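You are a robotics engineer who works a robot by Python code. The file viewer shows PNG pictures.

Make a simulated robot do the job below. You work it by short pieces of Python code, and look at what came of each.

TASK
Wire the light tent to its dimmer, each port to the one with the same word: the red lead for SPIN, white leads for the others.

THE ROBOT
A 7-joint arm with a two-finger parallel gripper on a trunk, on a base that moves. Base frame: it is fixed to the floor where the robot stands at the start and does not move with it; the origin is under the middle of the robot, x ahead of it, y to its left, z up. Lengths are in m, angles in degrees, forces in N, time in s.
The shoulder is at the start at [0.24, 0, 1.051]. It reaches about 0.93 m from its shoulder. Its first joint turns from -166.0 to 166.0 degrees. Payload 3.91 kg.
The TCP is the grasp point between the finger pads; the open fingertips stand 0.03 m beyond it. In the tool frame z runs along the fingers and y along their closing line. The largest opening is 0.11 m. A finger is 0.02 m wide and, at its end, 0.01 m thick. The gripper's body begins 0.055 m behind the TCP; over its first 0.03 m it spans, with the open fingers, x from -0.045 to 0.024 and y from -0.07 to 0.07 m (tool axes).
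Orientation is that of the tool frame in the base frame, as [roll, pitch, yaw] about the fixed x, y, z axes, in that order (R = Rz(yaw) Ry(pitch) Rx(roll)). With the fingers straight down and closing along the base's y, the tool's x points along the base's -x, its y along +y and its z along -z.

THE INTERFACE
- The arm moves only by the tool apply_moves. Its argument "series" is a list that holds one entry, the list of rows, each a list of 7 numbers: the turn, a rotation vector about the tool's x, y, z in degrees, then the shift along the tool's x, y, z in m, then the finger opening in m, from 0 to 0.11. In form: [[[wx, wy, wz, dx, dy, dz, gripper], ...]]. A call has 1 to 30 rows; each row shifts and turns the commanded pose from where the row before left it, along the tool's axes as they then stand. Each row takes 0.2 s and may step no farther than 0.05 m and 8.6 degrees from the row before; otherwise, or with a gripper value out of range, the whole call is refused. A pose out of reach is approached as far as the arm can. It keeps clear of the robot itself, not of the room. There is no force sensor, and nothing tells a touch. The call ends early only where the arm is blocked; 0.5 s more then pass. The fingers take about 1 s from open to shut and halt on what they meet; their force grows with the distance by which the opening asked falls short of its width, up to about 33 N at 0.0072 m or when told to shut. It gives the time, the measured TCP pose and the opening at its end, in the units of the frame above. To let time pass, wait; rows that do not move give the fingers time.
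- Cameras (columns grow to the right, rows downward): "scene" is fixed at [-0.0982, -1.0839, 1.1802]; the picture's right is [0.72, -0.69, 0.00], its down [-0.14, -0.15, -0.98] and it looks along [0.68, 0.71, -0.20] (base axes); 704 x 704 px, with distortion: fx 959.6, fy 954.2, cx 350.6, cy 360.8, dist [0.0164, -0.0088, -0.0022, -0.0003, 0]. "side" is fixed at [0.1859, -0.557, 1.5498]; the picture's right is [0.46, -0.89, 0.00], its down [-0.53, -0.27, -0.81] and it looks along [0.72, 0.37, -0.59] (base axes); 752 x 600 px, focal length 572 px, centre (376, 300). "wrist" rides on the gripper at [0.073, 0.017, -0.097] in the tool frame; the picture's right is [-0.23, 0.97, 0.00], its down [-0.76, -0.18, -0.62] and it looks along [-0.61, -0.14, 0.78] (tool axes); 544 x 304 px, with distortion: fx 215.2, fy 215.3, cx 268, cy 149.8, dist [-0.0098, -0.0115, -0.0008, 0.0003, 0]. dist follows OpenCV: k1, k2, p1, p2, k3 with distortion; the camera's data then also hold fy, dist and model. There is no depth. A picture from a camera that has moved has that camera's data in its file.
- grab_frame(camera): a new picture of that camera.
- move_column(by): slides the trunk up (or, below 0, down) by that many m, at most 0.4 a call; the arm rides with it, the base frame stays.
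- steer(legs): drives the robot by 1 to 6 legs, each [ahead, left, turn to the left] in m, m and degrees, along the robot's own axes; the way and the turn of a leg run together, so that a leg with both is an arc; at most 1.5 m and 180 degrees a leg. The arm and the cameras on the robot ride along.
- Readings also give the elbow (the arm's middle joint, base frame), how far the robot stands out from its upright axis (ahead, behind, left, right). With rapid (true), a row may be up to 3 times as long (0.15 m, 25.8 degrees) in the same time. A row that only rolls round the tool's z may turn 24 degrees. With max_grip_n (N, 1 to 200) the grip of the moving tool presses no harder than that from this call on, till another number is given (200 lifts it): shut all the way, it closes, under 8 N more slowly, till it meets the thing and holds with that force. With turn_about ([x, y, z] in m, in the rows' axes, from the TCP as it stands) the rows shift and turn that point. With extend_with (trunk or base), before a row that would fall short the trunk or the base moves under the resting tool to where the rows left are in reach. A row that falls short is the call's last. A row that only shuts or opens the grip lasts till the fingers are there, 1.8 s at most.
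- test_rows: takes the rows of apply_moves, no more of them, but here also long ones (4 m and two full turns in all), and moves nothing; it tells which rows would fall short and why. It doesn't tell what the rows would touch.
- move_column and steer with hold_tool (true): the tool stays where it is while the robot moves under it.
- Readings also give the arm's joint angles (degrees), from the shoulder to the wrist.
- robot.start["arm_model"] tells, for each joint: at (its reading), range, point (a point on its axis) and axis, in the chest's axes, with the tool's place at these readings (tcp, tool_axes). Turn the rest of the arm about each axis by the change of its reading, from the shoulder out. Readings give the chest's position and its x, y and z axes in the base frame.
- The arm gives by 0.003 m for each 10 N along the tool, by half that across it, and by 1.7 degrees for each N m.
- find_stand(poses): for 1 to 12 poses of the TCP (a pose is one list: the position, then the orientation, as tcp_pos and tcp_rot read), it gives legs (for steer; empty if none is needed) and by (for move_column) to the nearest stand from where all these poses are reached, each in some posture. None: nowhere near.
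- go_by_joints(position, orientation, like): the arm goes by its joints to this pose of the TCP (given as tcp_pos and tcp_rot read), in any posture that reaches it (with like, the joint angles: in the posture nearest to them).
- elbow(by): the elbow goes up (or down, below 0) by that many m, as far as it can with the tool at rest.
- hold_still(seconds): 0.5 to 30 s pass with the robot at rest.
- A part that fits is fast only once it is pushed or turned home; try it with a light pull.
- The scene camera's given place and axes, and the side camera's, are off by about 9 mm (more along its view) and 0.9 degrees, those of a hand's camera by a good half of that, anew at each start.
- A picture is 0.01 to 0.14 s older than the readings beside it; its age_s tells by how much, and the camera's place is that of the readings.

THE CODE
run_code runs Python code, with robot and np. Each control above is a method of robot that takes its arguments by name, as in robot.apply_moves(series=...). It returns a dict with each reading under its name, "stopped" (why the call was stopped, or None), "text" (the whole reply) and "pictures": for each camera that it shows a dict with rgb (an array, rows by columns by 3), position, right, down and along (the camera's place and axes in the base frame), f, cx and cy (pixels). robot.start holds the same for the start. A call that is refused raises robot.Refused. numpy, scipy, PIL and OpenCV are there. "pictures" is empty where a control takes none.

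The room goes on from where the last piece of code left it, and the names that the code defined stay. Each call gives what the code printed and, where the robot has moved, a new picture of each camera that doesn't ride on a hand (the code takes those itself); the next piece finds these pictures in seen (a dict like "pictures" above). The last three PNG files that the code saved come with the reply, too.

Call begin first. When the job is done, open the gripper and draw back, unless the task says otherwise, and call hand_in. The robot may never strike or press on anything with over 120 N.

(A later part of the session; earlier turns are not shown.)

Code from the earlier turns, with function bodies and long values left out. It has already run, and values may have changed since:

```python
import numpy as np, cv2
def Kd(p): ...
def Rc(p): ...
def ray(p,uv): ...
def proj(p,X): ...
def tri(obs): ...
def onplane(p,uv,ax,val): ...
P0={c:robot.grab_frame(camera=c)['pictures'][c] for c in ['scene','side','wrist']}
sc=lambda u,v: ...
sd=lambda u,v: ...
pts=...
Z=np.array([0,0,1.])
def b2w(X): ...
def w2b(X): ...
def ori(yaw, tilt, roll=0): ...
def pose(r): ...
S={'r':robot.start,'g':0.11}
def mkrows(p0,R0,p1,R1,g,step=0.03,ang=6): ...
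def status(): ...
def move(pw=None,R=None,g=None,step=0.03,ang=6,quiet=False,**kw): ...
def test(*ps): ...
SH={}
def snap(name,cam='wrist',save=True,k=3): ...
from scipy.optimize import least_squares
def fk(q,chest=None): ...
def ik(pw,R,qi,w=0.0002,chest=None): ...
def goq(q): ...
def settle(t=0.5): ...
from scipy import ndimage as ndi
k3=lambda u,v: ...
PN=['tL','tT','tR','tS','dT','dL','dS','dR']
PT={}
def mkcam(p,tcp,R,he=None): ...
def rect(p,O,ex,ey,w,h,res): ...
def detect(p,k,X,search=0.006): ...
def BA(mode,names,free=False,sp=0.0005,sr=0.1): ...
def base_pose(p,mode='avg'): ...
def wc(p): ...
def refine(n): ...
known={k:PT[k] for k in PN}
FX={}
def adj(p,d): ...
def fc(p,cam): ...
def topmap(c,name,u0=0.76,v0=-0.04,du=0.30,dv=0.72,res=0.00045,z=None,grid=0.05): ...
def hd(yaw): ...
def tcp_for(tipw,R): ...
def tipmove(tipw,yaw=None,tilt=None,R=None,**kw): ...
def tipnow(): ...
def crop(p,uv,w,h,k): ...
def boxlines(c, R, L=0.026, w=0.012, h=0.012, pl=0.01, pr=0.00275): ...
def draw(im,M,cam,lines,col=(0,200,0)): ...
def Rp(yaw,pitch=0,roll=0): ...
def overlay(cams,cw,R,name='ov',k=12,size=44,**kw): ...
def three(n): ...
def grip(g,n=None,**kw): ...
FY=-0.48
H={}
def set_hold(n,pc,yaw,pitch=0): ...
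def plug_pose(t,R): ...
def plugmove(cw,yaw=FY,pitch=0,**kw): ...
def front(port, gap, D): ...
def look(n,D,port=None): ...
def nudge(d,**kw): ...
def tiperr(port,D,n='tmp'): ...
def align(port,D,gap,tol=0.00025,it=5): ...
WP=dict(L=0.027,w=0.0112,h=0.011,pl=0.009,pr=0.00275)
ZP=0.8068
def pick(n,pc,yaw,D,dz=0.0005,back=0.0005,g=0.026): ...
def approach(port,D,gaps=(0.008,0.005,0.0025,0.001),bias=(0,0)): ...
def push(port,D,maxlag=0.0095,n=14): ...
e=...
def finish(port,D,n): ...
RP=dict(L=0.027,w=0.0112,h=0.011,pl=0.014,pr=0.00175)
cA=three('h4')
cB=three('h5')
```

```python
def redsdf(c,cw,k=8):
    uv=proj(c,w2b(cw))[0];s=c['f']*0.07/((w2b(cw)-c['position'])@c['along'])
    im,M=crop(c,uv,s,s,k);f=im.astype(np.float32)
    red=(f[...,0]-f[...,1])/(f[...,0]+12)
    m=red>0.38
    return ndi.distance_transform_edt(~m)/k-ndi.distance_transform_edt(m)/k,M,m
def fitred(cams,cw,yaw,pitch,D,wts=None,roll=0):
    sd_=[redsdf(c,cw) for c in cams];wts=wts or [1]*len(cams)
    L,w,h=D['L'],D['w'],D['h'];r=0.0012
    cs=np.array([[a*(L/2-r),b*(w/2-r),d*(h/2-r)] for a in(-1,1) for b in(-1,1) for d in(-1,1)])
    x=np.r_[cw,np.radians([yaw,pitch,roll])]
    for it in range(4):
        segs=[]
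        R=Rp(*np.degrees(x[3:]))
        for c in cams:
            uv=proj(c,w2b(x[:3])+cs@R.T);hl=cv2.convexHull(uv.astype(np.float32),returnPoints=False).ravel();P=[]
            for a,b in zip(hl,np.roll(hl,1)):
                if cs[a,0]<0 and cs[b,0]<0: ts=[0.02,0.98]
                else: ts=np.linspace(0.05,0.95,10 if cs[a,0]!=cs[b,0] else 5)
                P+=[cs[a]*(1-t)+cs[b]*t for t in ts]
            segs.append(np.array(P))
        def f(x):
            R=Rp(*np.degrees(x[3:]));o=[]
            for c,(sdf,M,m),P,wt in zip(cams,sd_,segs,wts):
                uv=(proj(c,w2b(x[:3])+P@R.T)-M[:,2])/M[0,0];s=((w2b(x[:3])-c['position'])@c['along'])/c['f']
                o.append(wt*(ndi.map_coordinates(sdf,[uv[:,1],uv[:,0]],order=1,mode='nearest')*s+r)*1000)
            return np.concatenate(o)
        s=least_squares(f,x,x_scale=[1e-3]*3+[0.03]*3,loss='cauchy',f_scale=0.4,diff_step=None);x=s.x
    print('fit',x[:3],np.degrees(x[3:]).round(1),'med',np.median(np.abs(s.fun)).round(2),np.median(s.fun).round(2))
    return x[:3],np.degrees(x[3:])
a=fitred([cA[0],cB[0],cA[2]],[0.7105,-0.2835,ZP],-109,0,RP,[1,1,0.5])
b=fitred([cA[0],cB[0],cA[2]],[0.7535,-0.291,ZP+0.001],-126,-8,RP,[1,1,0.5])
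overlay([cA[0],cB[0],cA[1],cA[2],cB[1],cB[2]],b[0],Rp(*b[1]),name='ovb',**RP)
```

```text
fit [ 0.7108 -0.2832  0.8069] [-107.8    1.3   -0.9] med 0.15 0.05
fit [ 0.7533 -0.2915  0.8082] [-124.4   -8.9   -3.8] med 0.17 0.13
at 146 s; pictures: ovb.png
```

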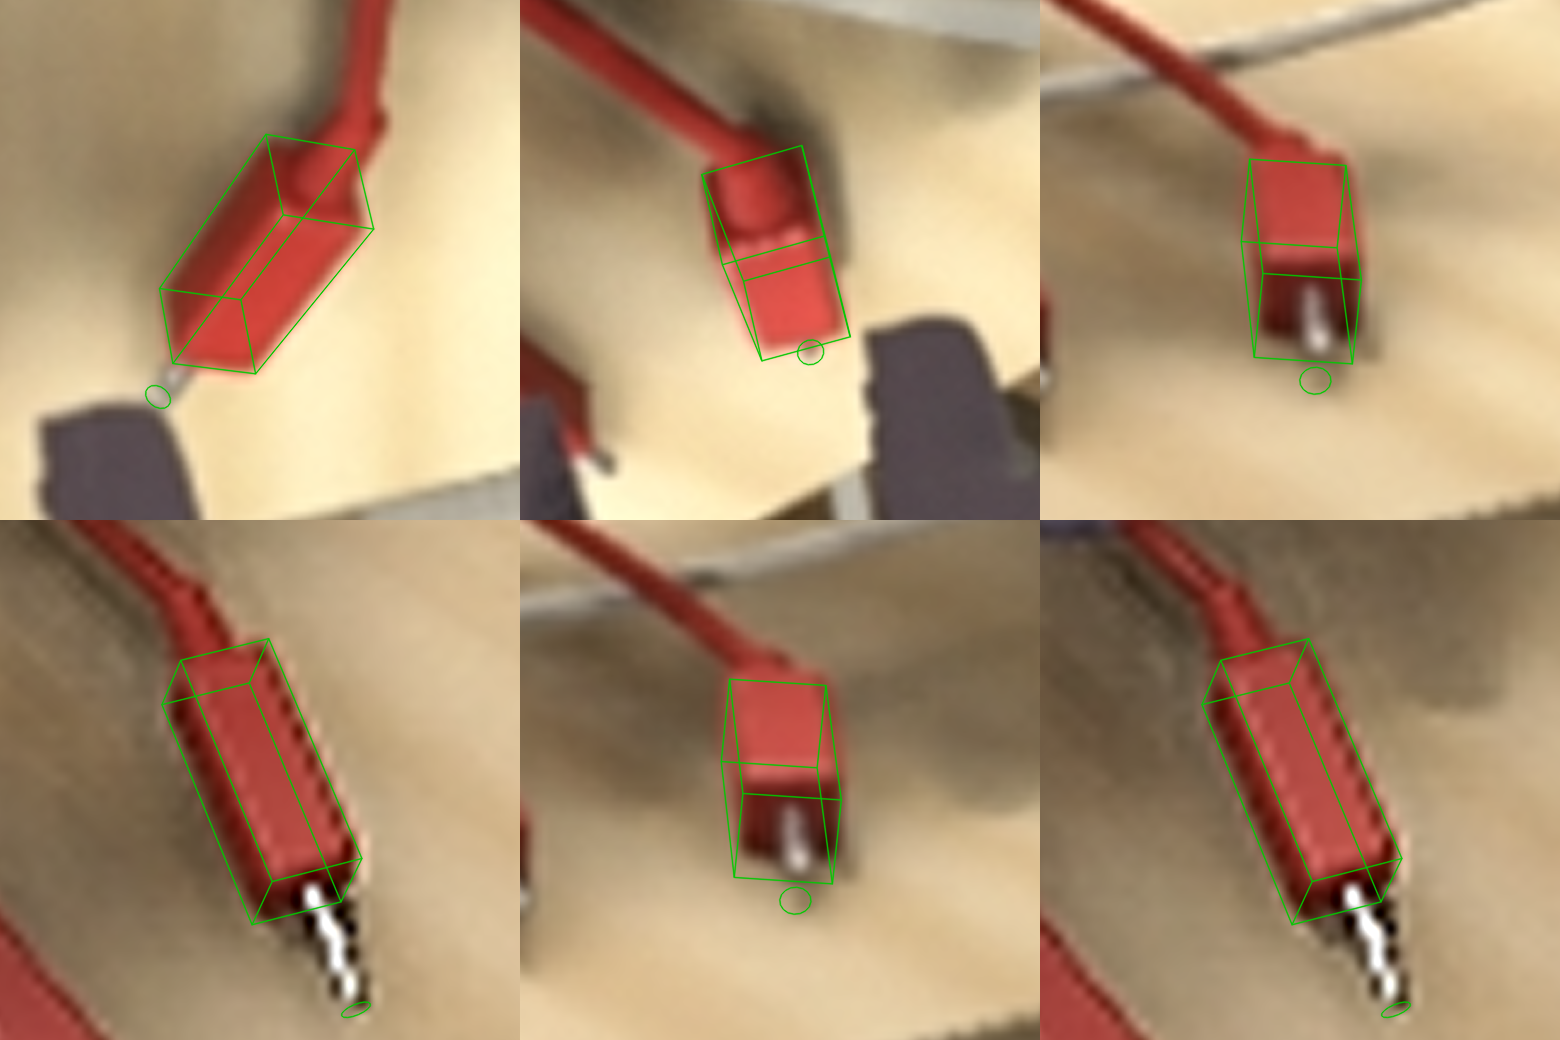

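```python
pc=np.array([0.7533,-0.2912,0.8082]);yaw=-124.5
TILT=26
pick('g4',pc,yaw,RP,dz=-0.0003,back=0.0005,g=0.025)
TILT=30
set_hold('g4',pc,yaw,-6.5)
```

```text
offset [-0.5468  0.4035  0.9602] []
t 150.8 tcp w [ 0.7606 -0.2799  0.8352] err mm [-1.   0.5  1.3] rot err [-0.03  0.13  0.16] g 0.0107 q [69.4, 79.1, -91.7, 66.7, 61.7, -102.3, 132.8] elb [ 0.45 -0.23  1.06] stop None
refined tip [ 0.7534 -0.2904  0.8079] cmd [ 0.7541 -0.2912  0.8069] ports []
plug centre in tool [-0.0007  0.0003  0.03  ]
plug centre in tool [-0.0007  0.0003  0.03  ]
at 151 s; pictures: scene, side, ov.png
```

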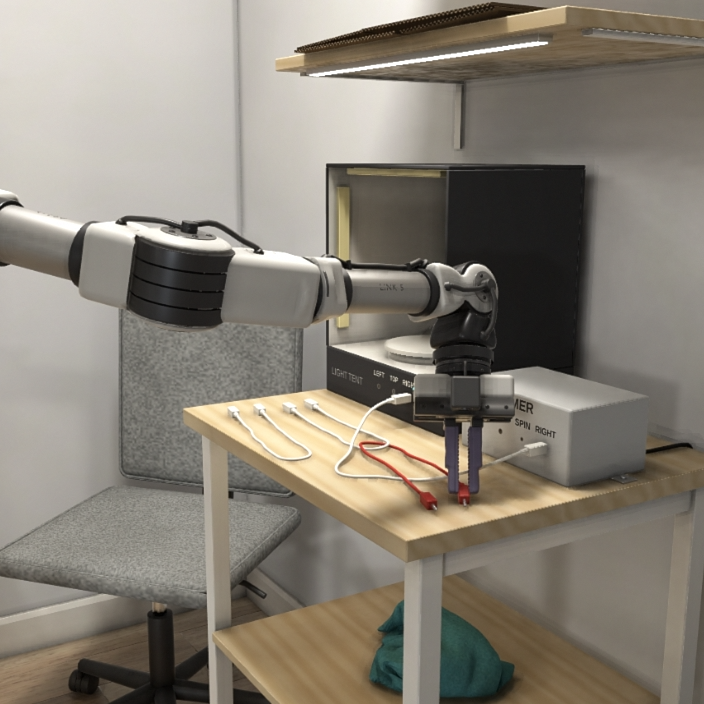

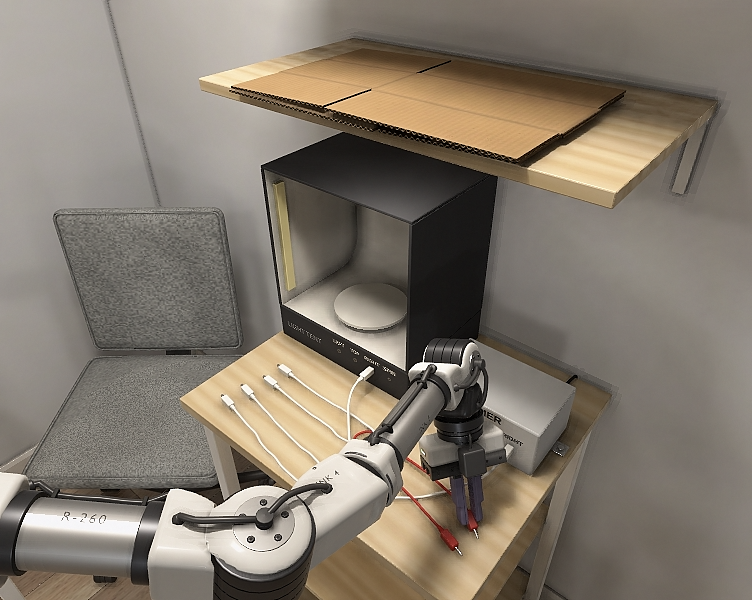

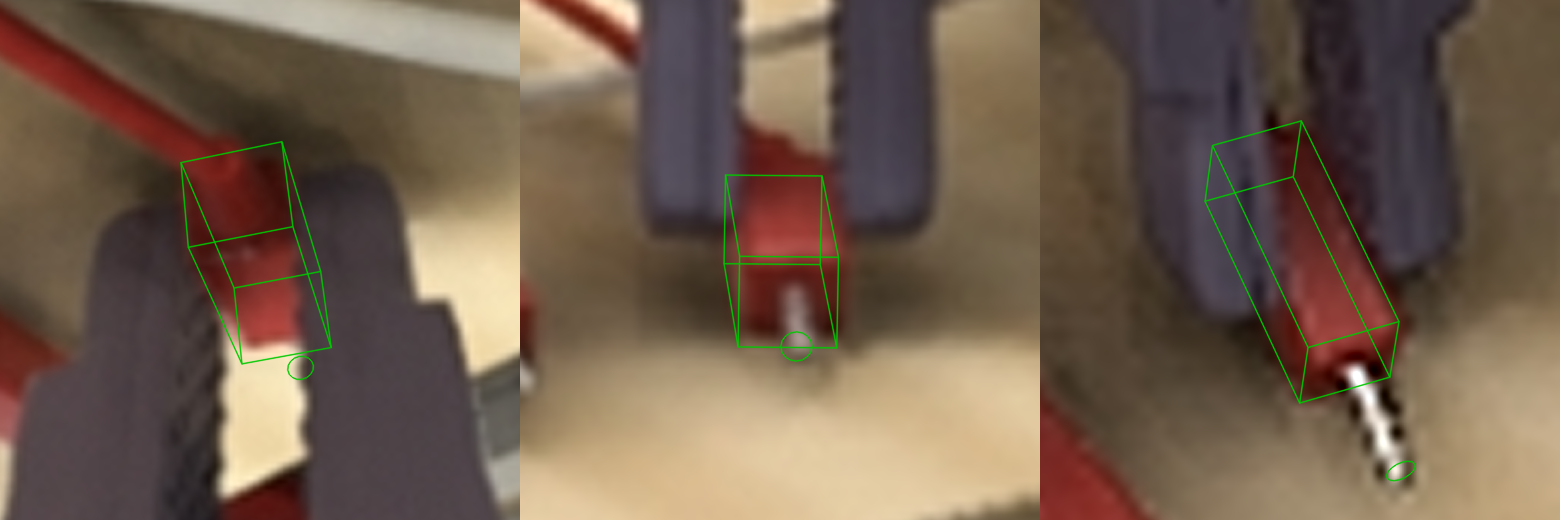

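```python
plugmove([0.755,-0.28,0.835],-120,-6,step=0.01,quiet=True)
plugmove([0.765,-0.24,0.86],-90,0,step=0.012,quiet=True)
plugmove([0.825,-0.19,0.845],-38,0,step=0.012);settle()
cs=look('m1',RP)
```

```text
t 156.0 tcp w [ 0.8109 -0.18    0.871 ] err mm [-0.8 -0.3  1.1] rot err [0.01 0.15 0.25] g 0.0107 q [79.2, 88.5, -100.8, 99.2, 54.3, -70.5, 78.5] elb [ 0.4  -0.27  1.11] stop None
refined tip [ 0.8238 -0.1891  0.845 ] cmd [ 0.8245 -0.1896  0.8446] ports ['dT']
at 156 s; pictures: scene, side, ov.png
```

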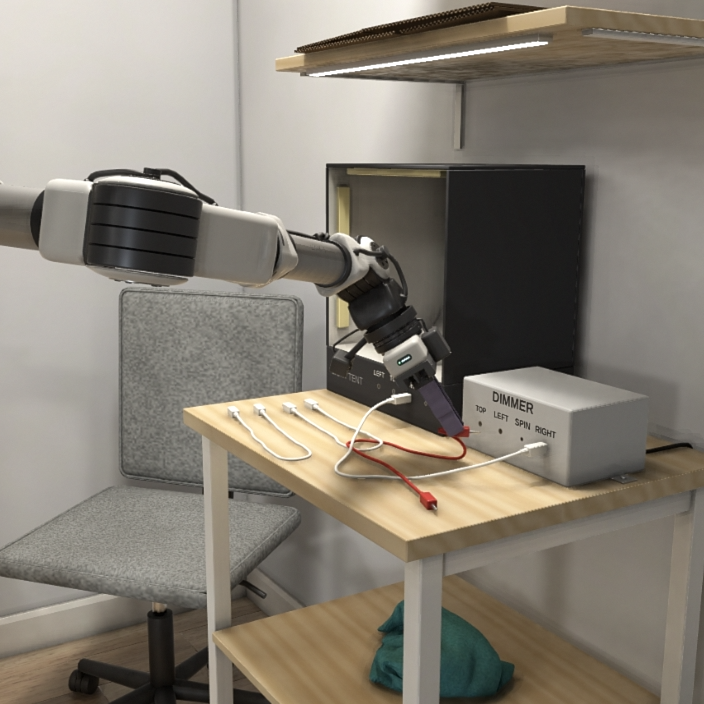

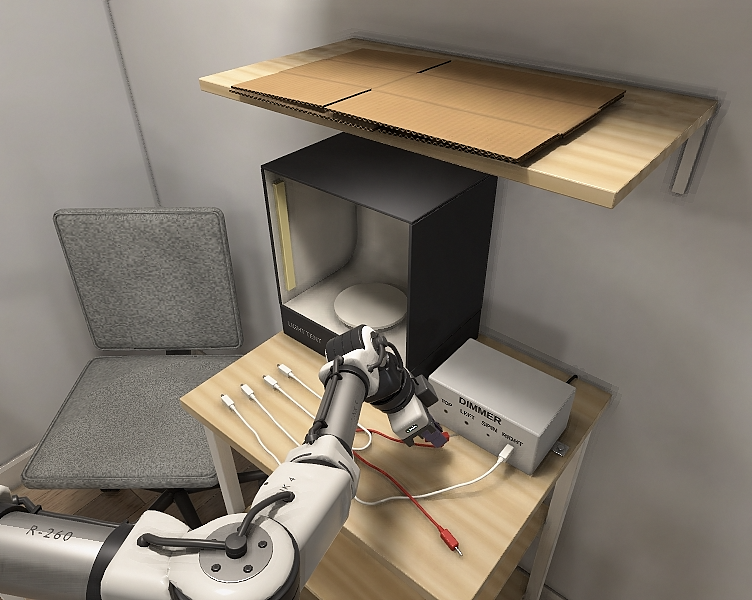

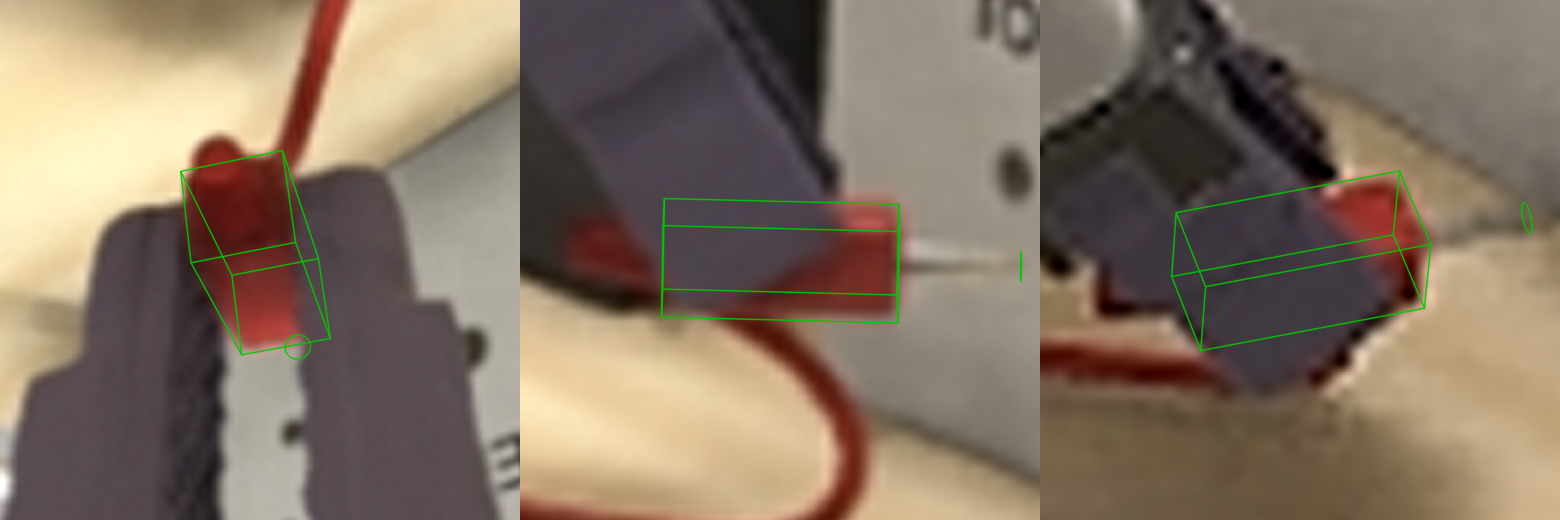

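```python
def silres(c,sdf,M,cw,R,D):
    L,w,h=D['L'],D['w'],D['h'];r=0.0012
    cs=np.array([[a*(L/2-r),b*(w/2-r),d*(h/2-r)] for a in(-1,1) for b in(-1,1) for d in(-1,1)])
    uv=proj(c,w2b(cw)+cs@R.T);hl=cv2.convexHull(uv.astype(np.float32),returnPoints=False).ravel();P=[]
    for a_,b_ in zip(hl,np.roll(hl,1)):
        ts=[0.02,0.98] if (cs[a_,0]<0 and cs[b_,0]<0) else np.linspace(0.05,0.95,8)
        P+=[cs[a_]*(1-t)+cs[b_]*t for t in ts]
    return w2b(cw)+np.array(P)@R.T
c=cA[1];sdf,M,m=redsdf(c,a[0]);P=proj(c,silres(c,sdf,M,a[0],Rp(a[1][0]),RP));sp=((w2b(a[0])-c['position'])@c['along'])/c['f']
f=lambda d:(lambda uv:(ndi.map_coordinates(sdf,[uv[:,1],uv[:,0]],order=1)*sp+0.0012)*1000)((P+d-M[:,2])/M[0,0])
s=least_squares(f,[0.5,-1.5],loss='cauchy',f_scale=0.4,diff_step=1e-2);print(s.x,np.median(np.abs(s.fun)))
ex=[(w2b(a[0]),proj(c,w2b(a[0]))[0]+s.x,0.2)]
c0=fc(P0['scene'],'scene')
for k in PN:
    d=detect(c0,k,PT[k],0.003);print(k,d[0]-proj(c0,PT[k])[0],round(d[1],2));ex.append((PT[k],d[0],0.15))
for k in ['w1a','w1b','w2a','w2b','tabFL']: ex.append((known[k]-(0 if k=='tabFL' else 0.003)*Z*0,np.array(sc(*pts[k][0])),1.5))
def f(d):
    c=adj(P0['scene'],d);return np.r_[np.concatenate([(proj(c,X)[0]-uv)/sg for X,uv,sg in ex]),d[:3]/0.01,np.degrees(d[3:])/0.9]
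s=least_squares(f,FX['scene'],x_scale=0.001);print(s.x[:3],np.degrees(s.x[3:]),s.fun.round(1));FX['scene']=s.x
def cams_of(n): return [refine(n)[0],fc(SH[n+'_sc'],'scene'),fc(SH[n+'_sd'],'side')]
overlay([fc(SH['h2_sc'],'scene')],[0.8175,-0.2935,ZP],Rp(-46),name='o1',**WP)
c,R=plug_pose(SH['m1']['t'],SH['m1']['Rr']);overlay(cams_of('m1'),c,R,**RP)
```

```text
[ 0.5686 -1.9677] 0.1430590228865265
tL [-0.2138  0.1064] 0.82
tT [-0.1542 -0.0764] 0.78
tR [-0.0893 -0.1209] 0.84
tS [-0.1329 -0.0376] 0.93
dT [-0.0851  0.054 ] 0.99
dL [-0.1221  0.0423] 0.99
dS [-0.1731  0.0057] 0.99
dR [-0.2645 -0.0491] 0.99
[-0.0081 -0.0003 -0.002 ] [-0.5704 -0.2331 -0.0972] [-0.2  0.5  0.2 -0.6 -0.1  0.6 -0.4  0.9  0.   0.3 -0.3 -0.4 -0.1 -0.4
  0.1 -0.3  0.4 -0.   0.4 -0.8  0.3 -1.1  0.7 -1.1  0.3 -0.9  0.7 -1.1
 -0.8 -0.  -0.2 -0.6 -0.3 -0.1]
at 156 s; pictures: o1.png, ov.png
```

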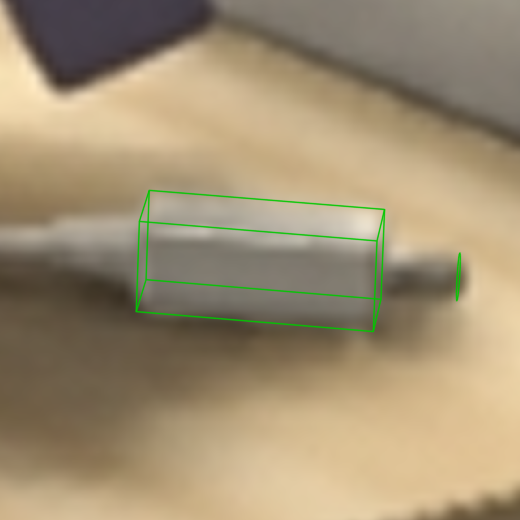

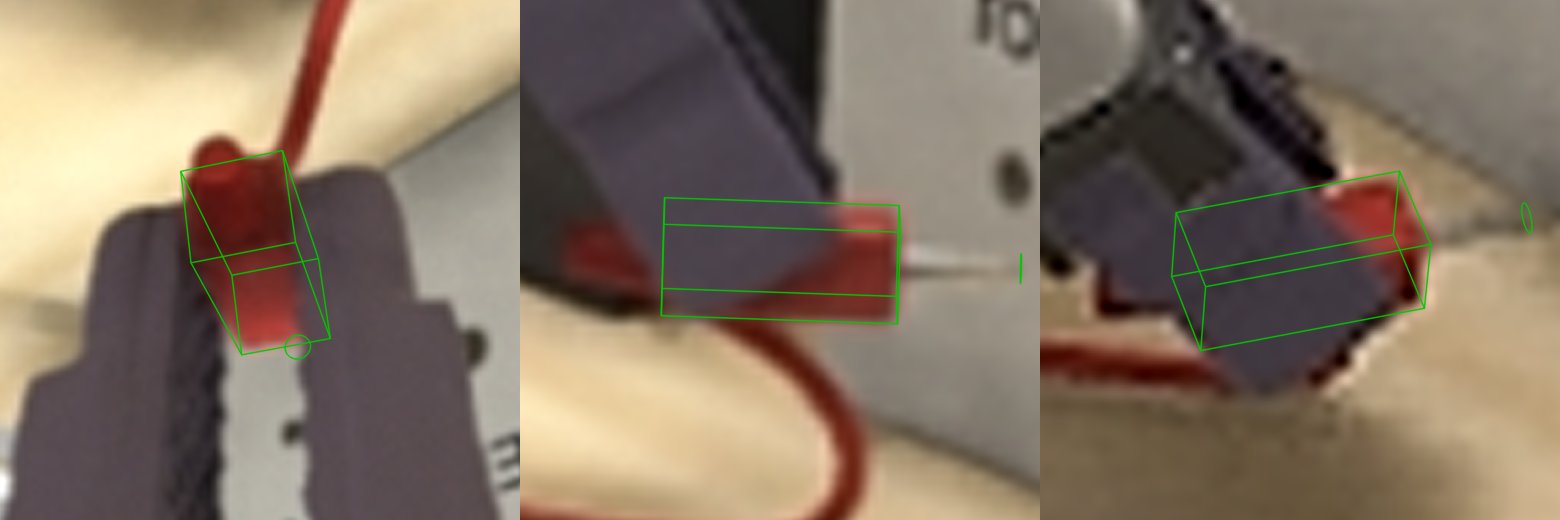

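```python
def shift_hold(d):
    # d = (forward,left,up) in the plug's own axes
    H['c']=H['c']+H['R']@np.array(d)
shift_hold([0,0,0.0003])
plugmove([0.79,-0.14,0.86],-20,step=0.012,quiet=True)
plugmove([0.78,-0.06,0.865],0,step=0.012,quiet=True)
plugmove(front('tS',0.014,RP),step=0.01);settle()
cs=look('i7',RP,'tS');snap('w')
```

```text
t 161.7 tcp w [ 0.821  -0.0428  0.8647] err mm [-1.9  0.6 -0.3] rot err [0.   0.03 0.38] g 0.0107 q [75.0, 85.7, -101.8, 105.0, 56.9, -57.4, 52.5] elb [ 0.43 -0.26  1.1 ] stop None
refined tip [ 0.8367 -0.043   0.8403] cmd [ 0.8391 -0.0435  0.8398] ports ['tL', 'tT', 'dT', 'dL', 'dS']
pin tip - port (mm) [-16.42   0.79   0.61] axis [ 1.     -0.0025  0.001 ]
at 162 s; pictures: scene, side, ov.png, w.png
```

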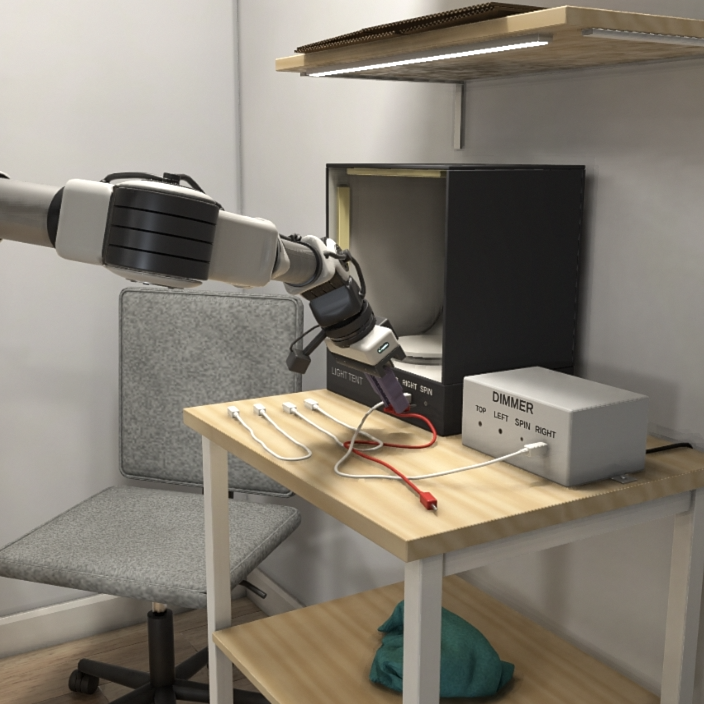

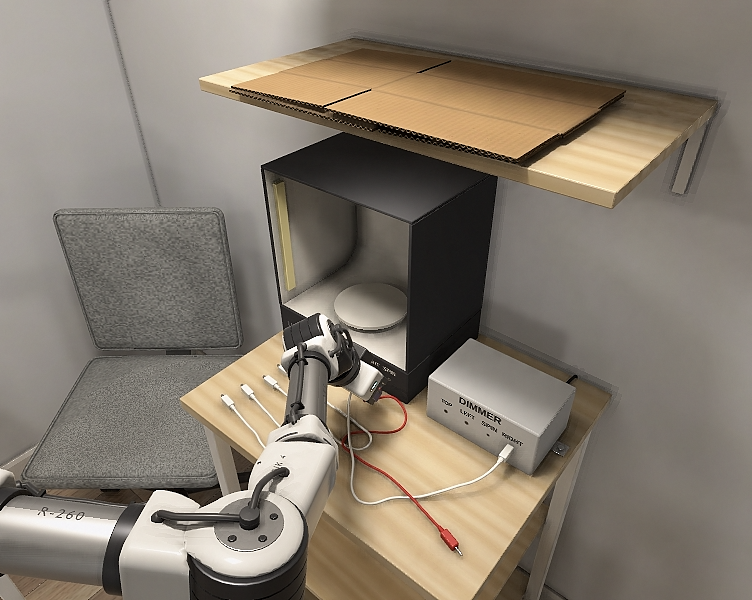

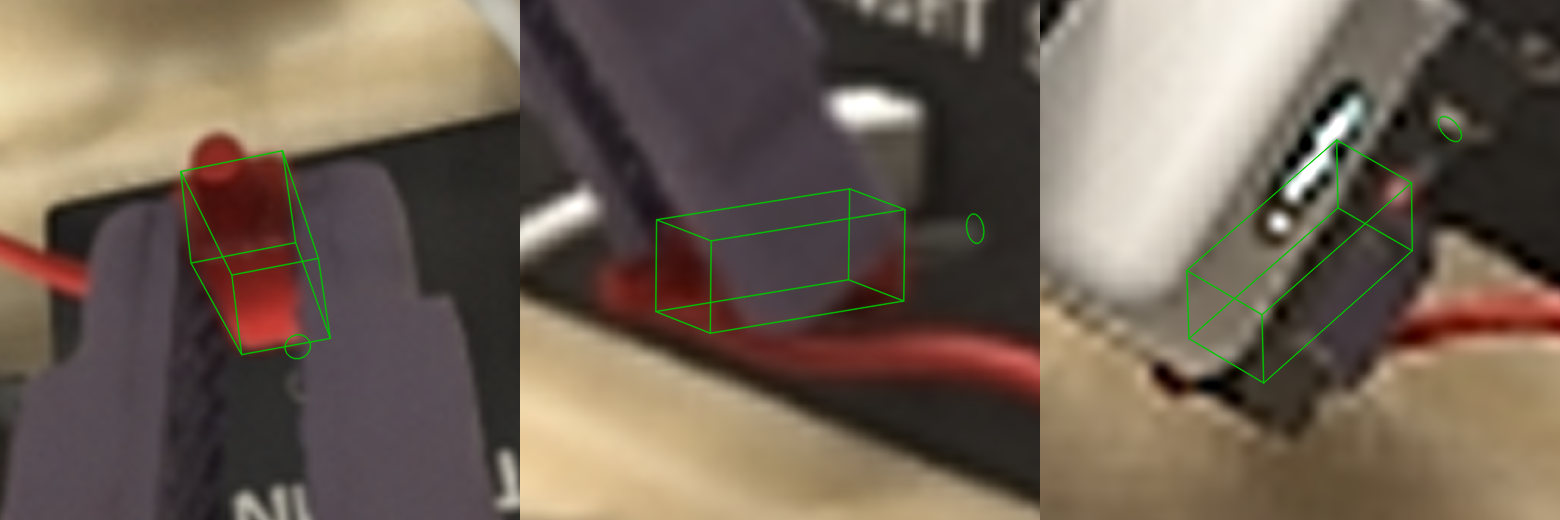

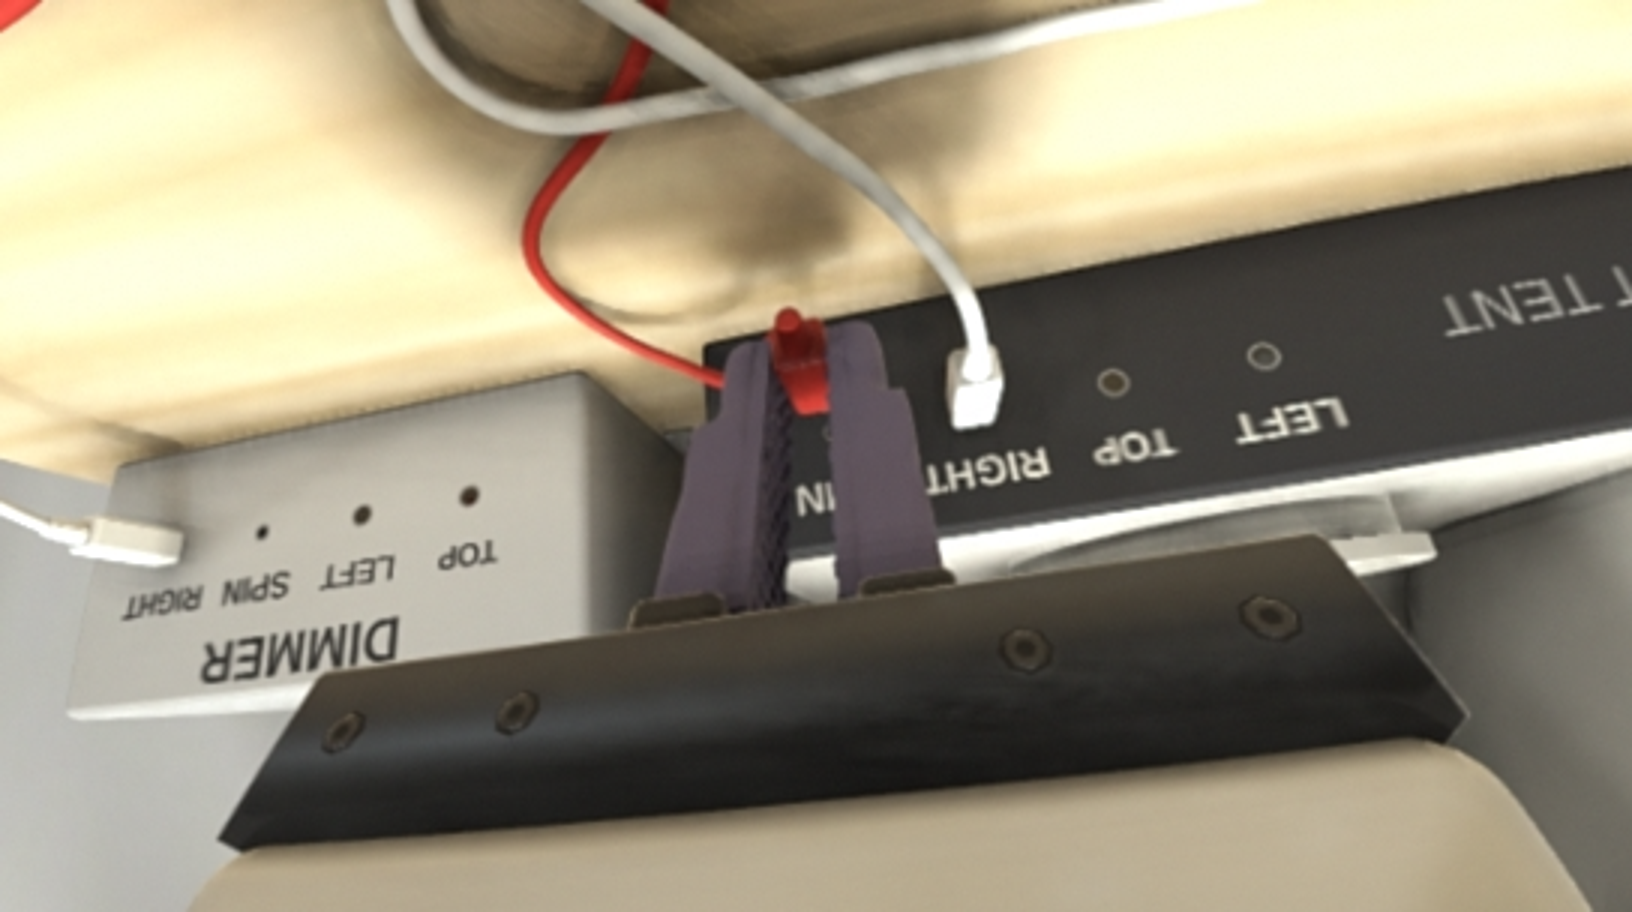

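```python
e=approach('tS',RP,gaps=(0.010,0.006,0.003,0.001))
cs=look('i8',RP,'tS')
if np.abs(e[1:]).max()<0.0007: e=push('tS',RP)
cs=look('i9',RP,'tS');snap('w')
```

```text
tip-port mm [-16.42   0.79   0.6 ] axis [ 1.    -0.003  0.001] n 5
  tip-port mm [-10.75   0.46  -0.02] axis [ 1.    -0.002  0.001] n 5
  tip-port mm [-5.68  0.13  0.94] axis [ 1.    -0.002  0.001] n 5
  tip-port mm [-2.14 -0.21 -0.19] axis [ 1.    -0.003  0.   ] n 5
  tip-port mm [-1.34 -0.83 -0.2 ] axis [ 1.    -0.002  0.002] n 5
refined tip [ 0.8517 -0.0446  0.8395] cmd [ 0.8541 -0.0442  0.8388] ports ['tL', 'tT', 'dT', 'dL', 'dS']
pin tip - port (mm) [-1.34 -0.82 -0.2 ] axis [ 1.     -0.002   0.0018]
refined tip [ 0.8517 -0.0446  0.8395] cmd [ 0.8541 -0.0442  0.8388] ports ['tL', 'tT', 'dT', 'dL', 'dS']
pin tip - port (mm) [-1.34 -0.83 -0.2 ] axis [ 1.     -0.0019  0.0018]
at 167 s; pictures: scene, side, ov.png, w.png
```

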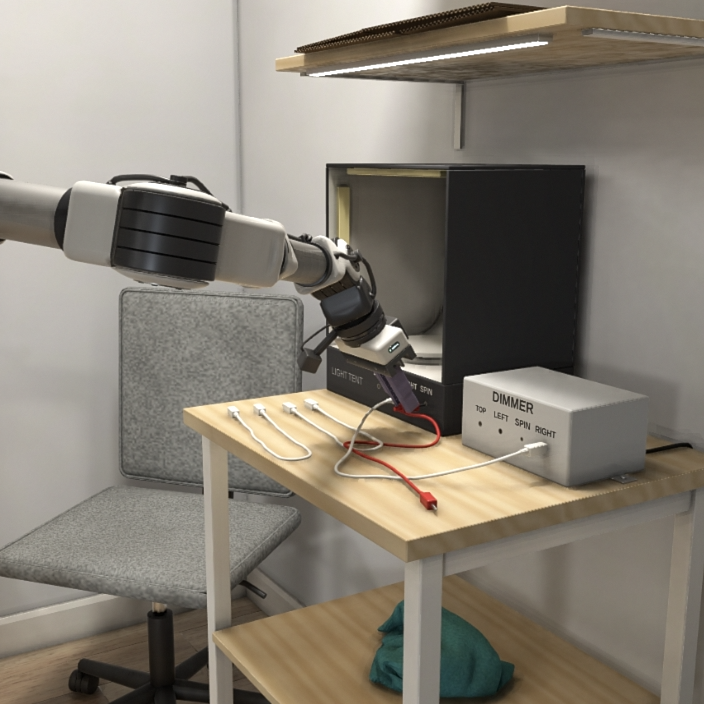

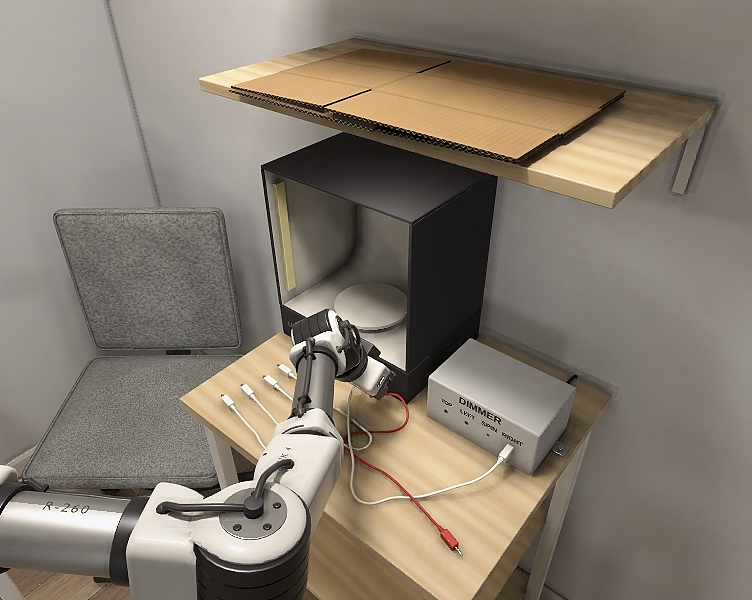

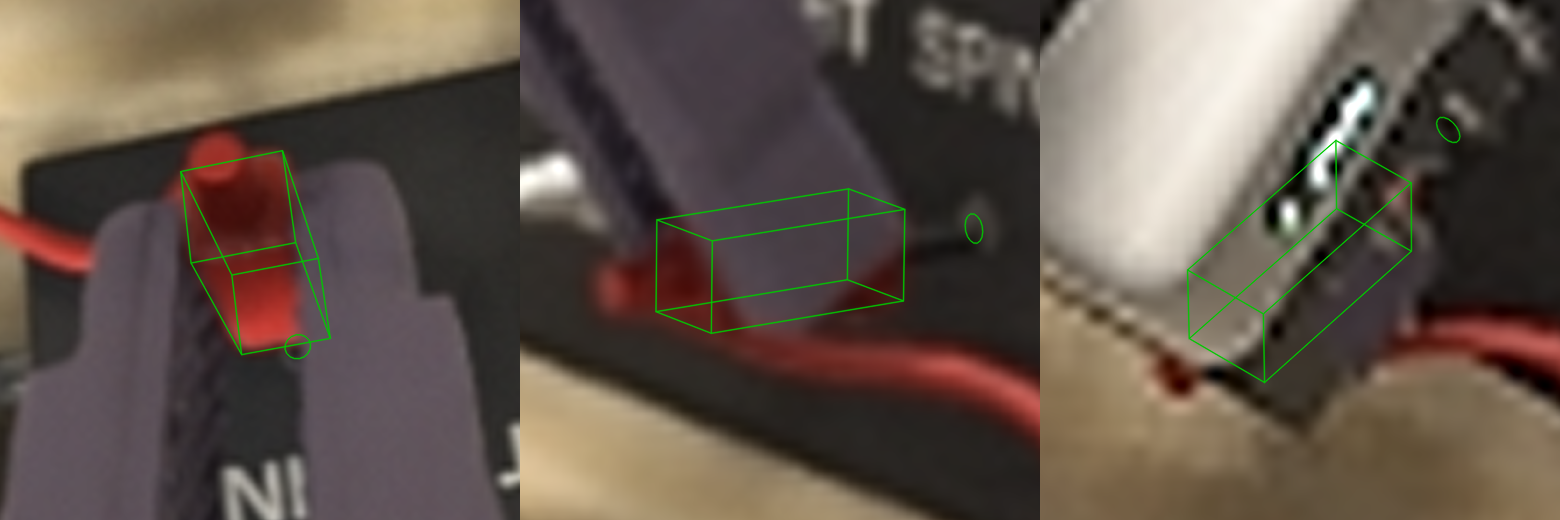

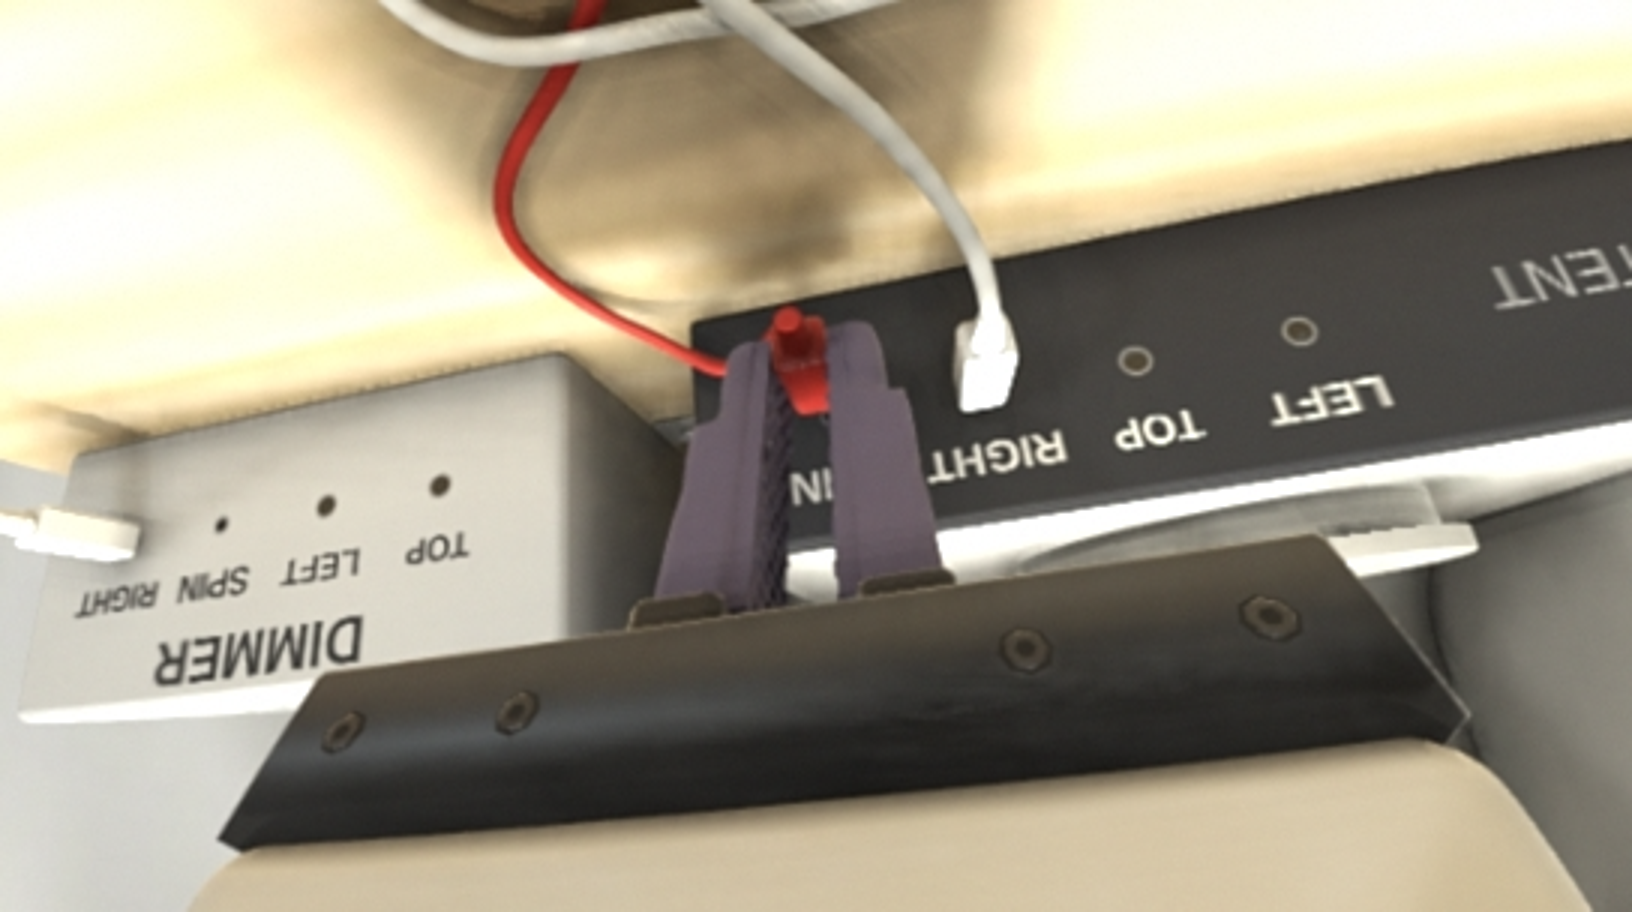

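```python
nudge([0.0004,0.0006,0.0002]);settle();e=tiperr('tS',RP)
if np.abs(e[1:]).max()<0.0007: e=push('tS',RP)
cs=look('i9',RP,'tS');snap('w')
```

```text
tip-port mm [-0.81  0.    0.8 ] axis [ 1.    -0.002  0.001] n 5
refined tip [ 0.8523 -0.0438  0.8405] cmd [ 0.8545 -0.0436  0.839 ] ports ['tL', 'tT', 'dT', 'dL', 'dS']
pin tip - port (mm) [-0.81  0.01  0.8 ] axis [ 1.     -0.0018  0.0005]
at 168 s; pictures: scene, side, ov.png, w.png
```

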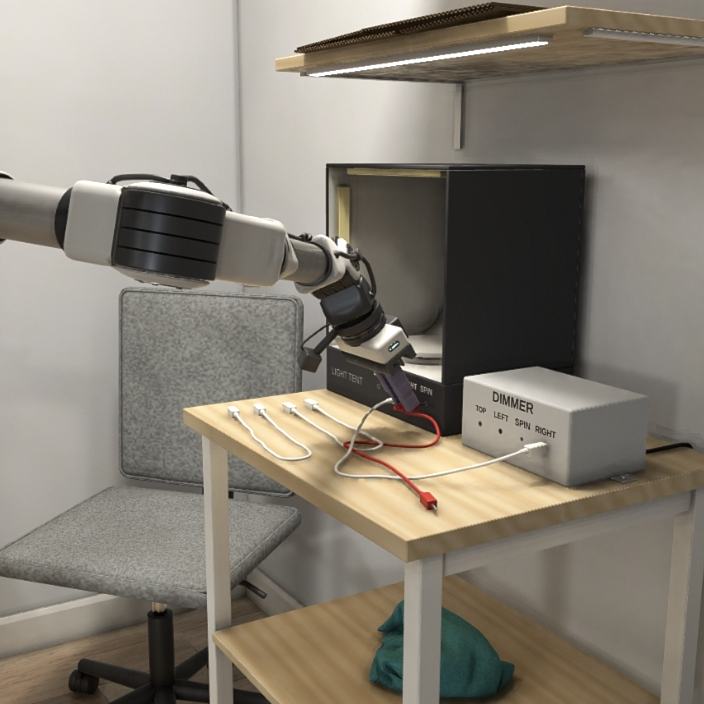

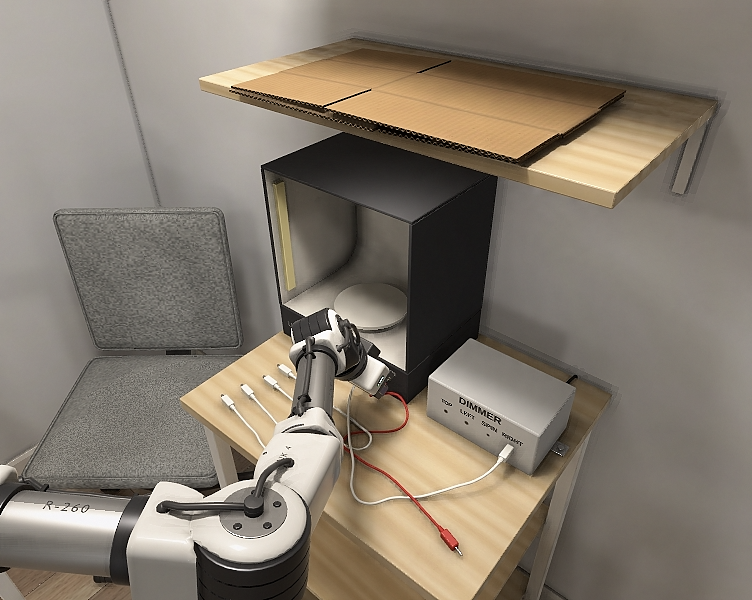

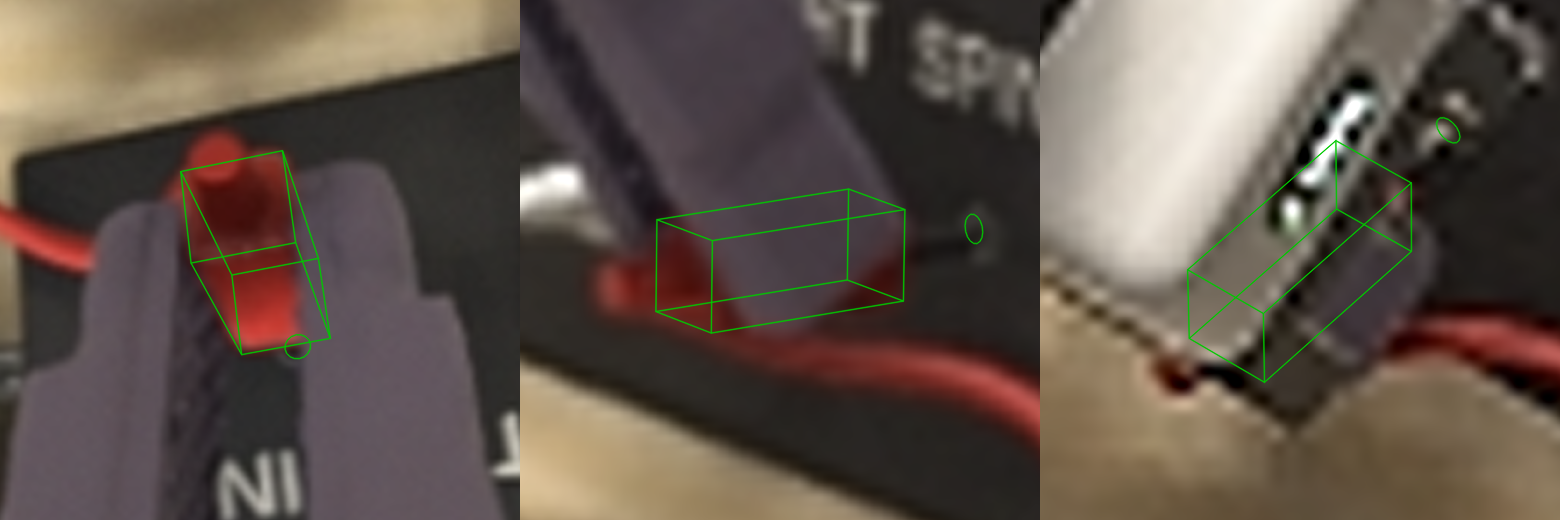

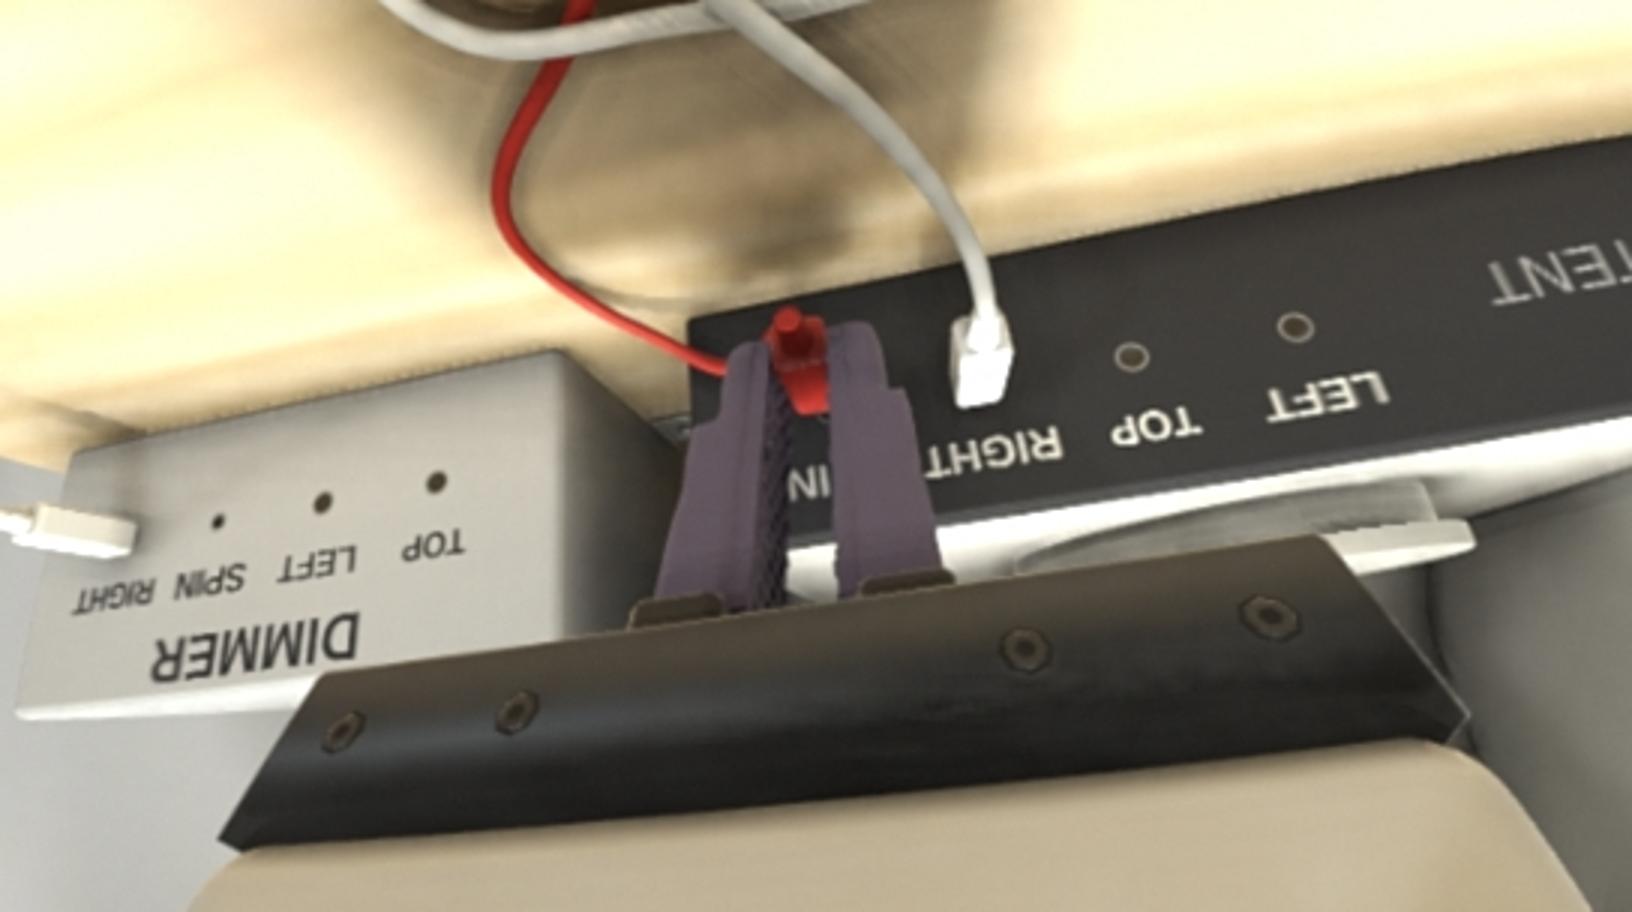

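```python
nudge([0.0003,0.0,-0.0004]);settle()
e=push('tS',RP)
cs=look('i9',RP,'tS');snap('w')
```

```text
tip-port mm [-0.75  0.06 -0.28] axis [ 1.    -0.003 -0.001] n 5
  tip-port mm [1.02 0.37 0.16] axis [ 1.    -0.003 -0.001] n 5
  tip-port mm [3.17 0.15 1.02] axis [ 1.    -0.003  0.001] n 5
  tip-port mm [5.6  0.12 1.01] axis [ 1.    -0.003  0.   ] n 5
  tip-port mm [7.75 0.18 1.02] axis [ 1.    -0.005 -0.004] n 5
  tip-port mm [8.66 0.08 1.  ] axis [ 1.    -0.004 -0.009] n 5
  tip-port mm [9.68 0.14 0.98] axis [ 1.    -0.006 -0.007] n 5
  tip-port mm [13.48  0.07  0.96] axis [ 1.    -0.005 -0.007] n 5
  tip-port mm [13.51  0.07  0.94] axis [ 1.    -0.005 -0.011] n 5
  tip-port mm [13.53  0.09  0.88] axis [ 1.    -0.004 -0.016] n 5
  tip-port mm [13.55  0.11  0.84] axis [ 1.    -0.004 -0.024] n 5
depth 0.013546332172187833 lag 0.010704200033626625
t 182.4 tcp w [ 0.8519 -0.0438  0.8675] err mm [-11.7  -0.1   3.6] rot err [-0.16  1.33  0.27] g 0.0107 q [70.5, 86.1, -100.7, 97.4, 61.4, -57.2, 48.3] elb [ 0.45 -0.24  1.11] stop None
refined tip [ 0.8666 -0.0436  0.8413] cmd [ 0.8798 -0.0438  0.8386] ports ['tL', 'tT', 'dT', 'dL', 'dS']
pin tip - port (mm) [13.55  0.12  0.84] axis [ 0.9997 -0.0035 -0.0237]
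at 182 s; pictures: scene, side, ov.png, w.png
```

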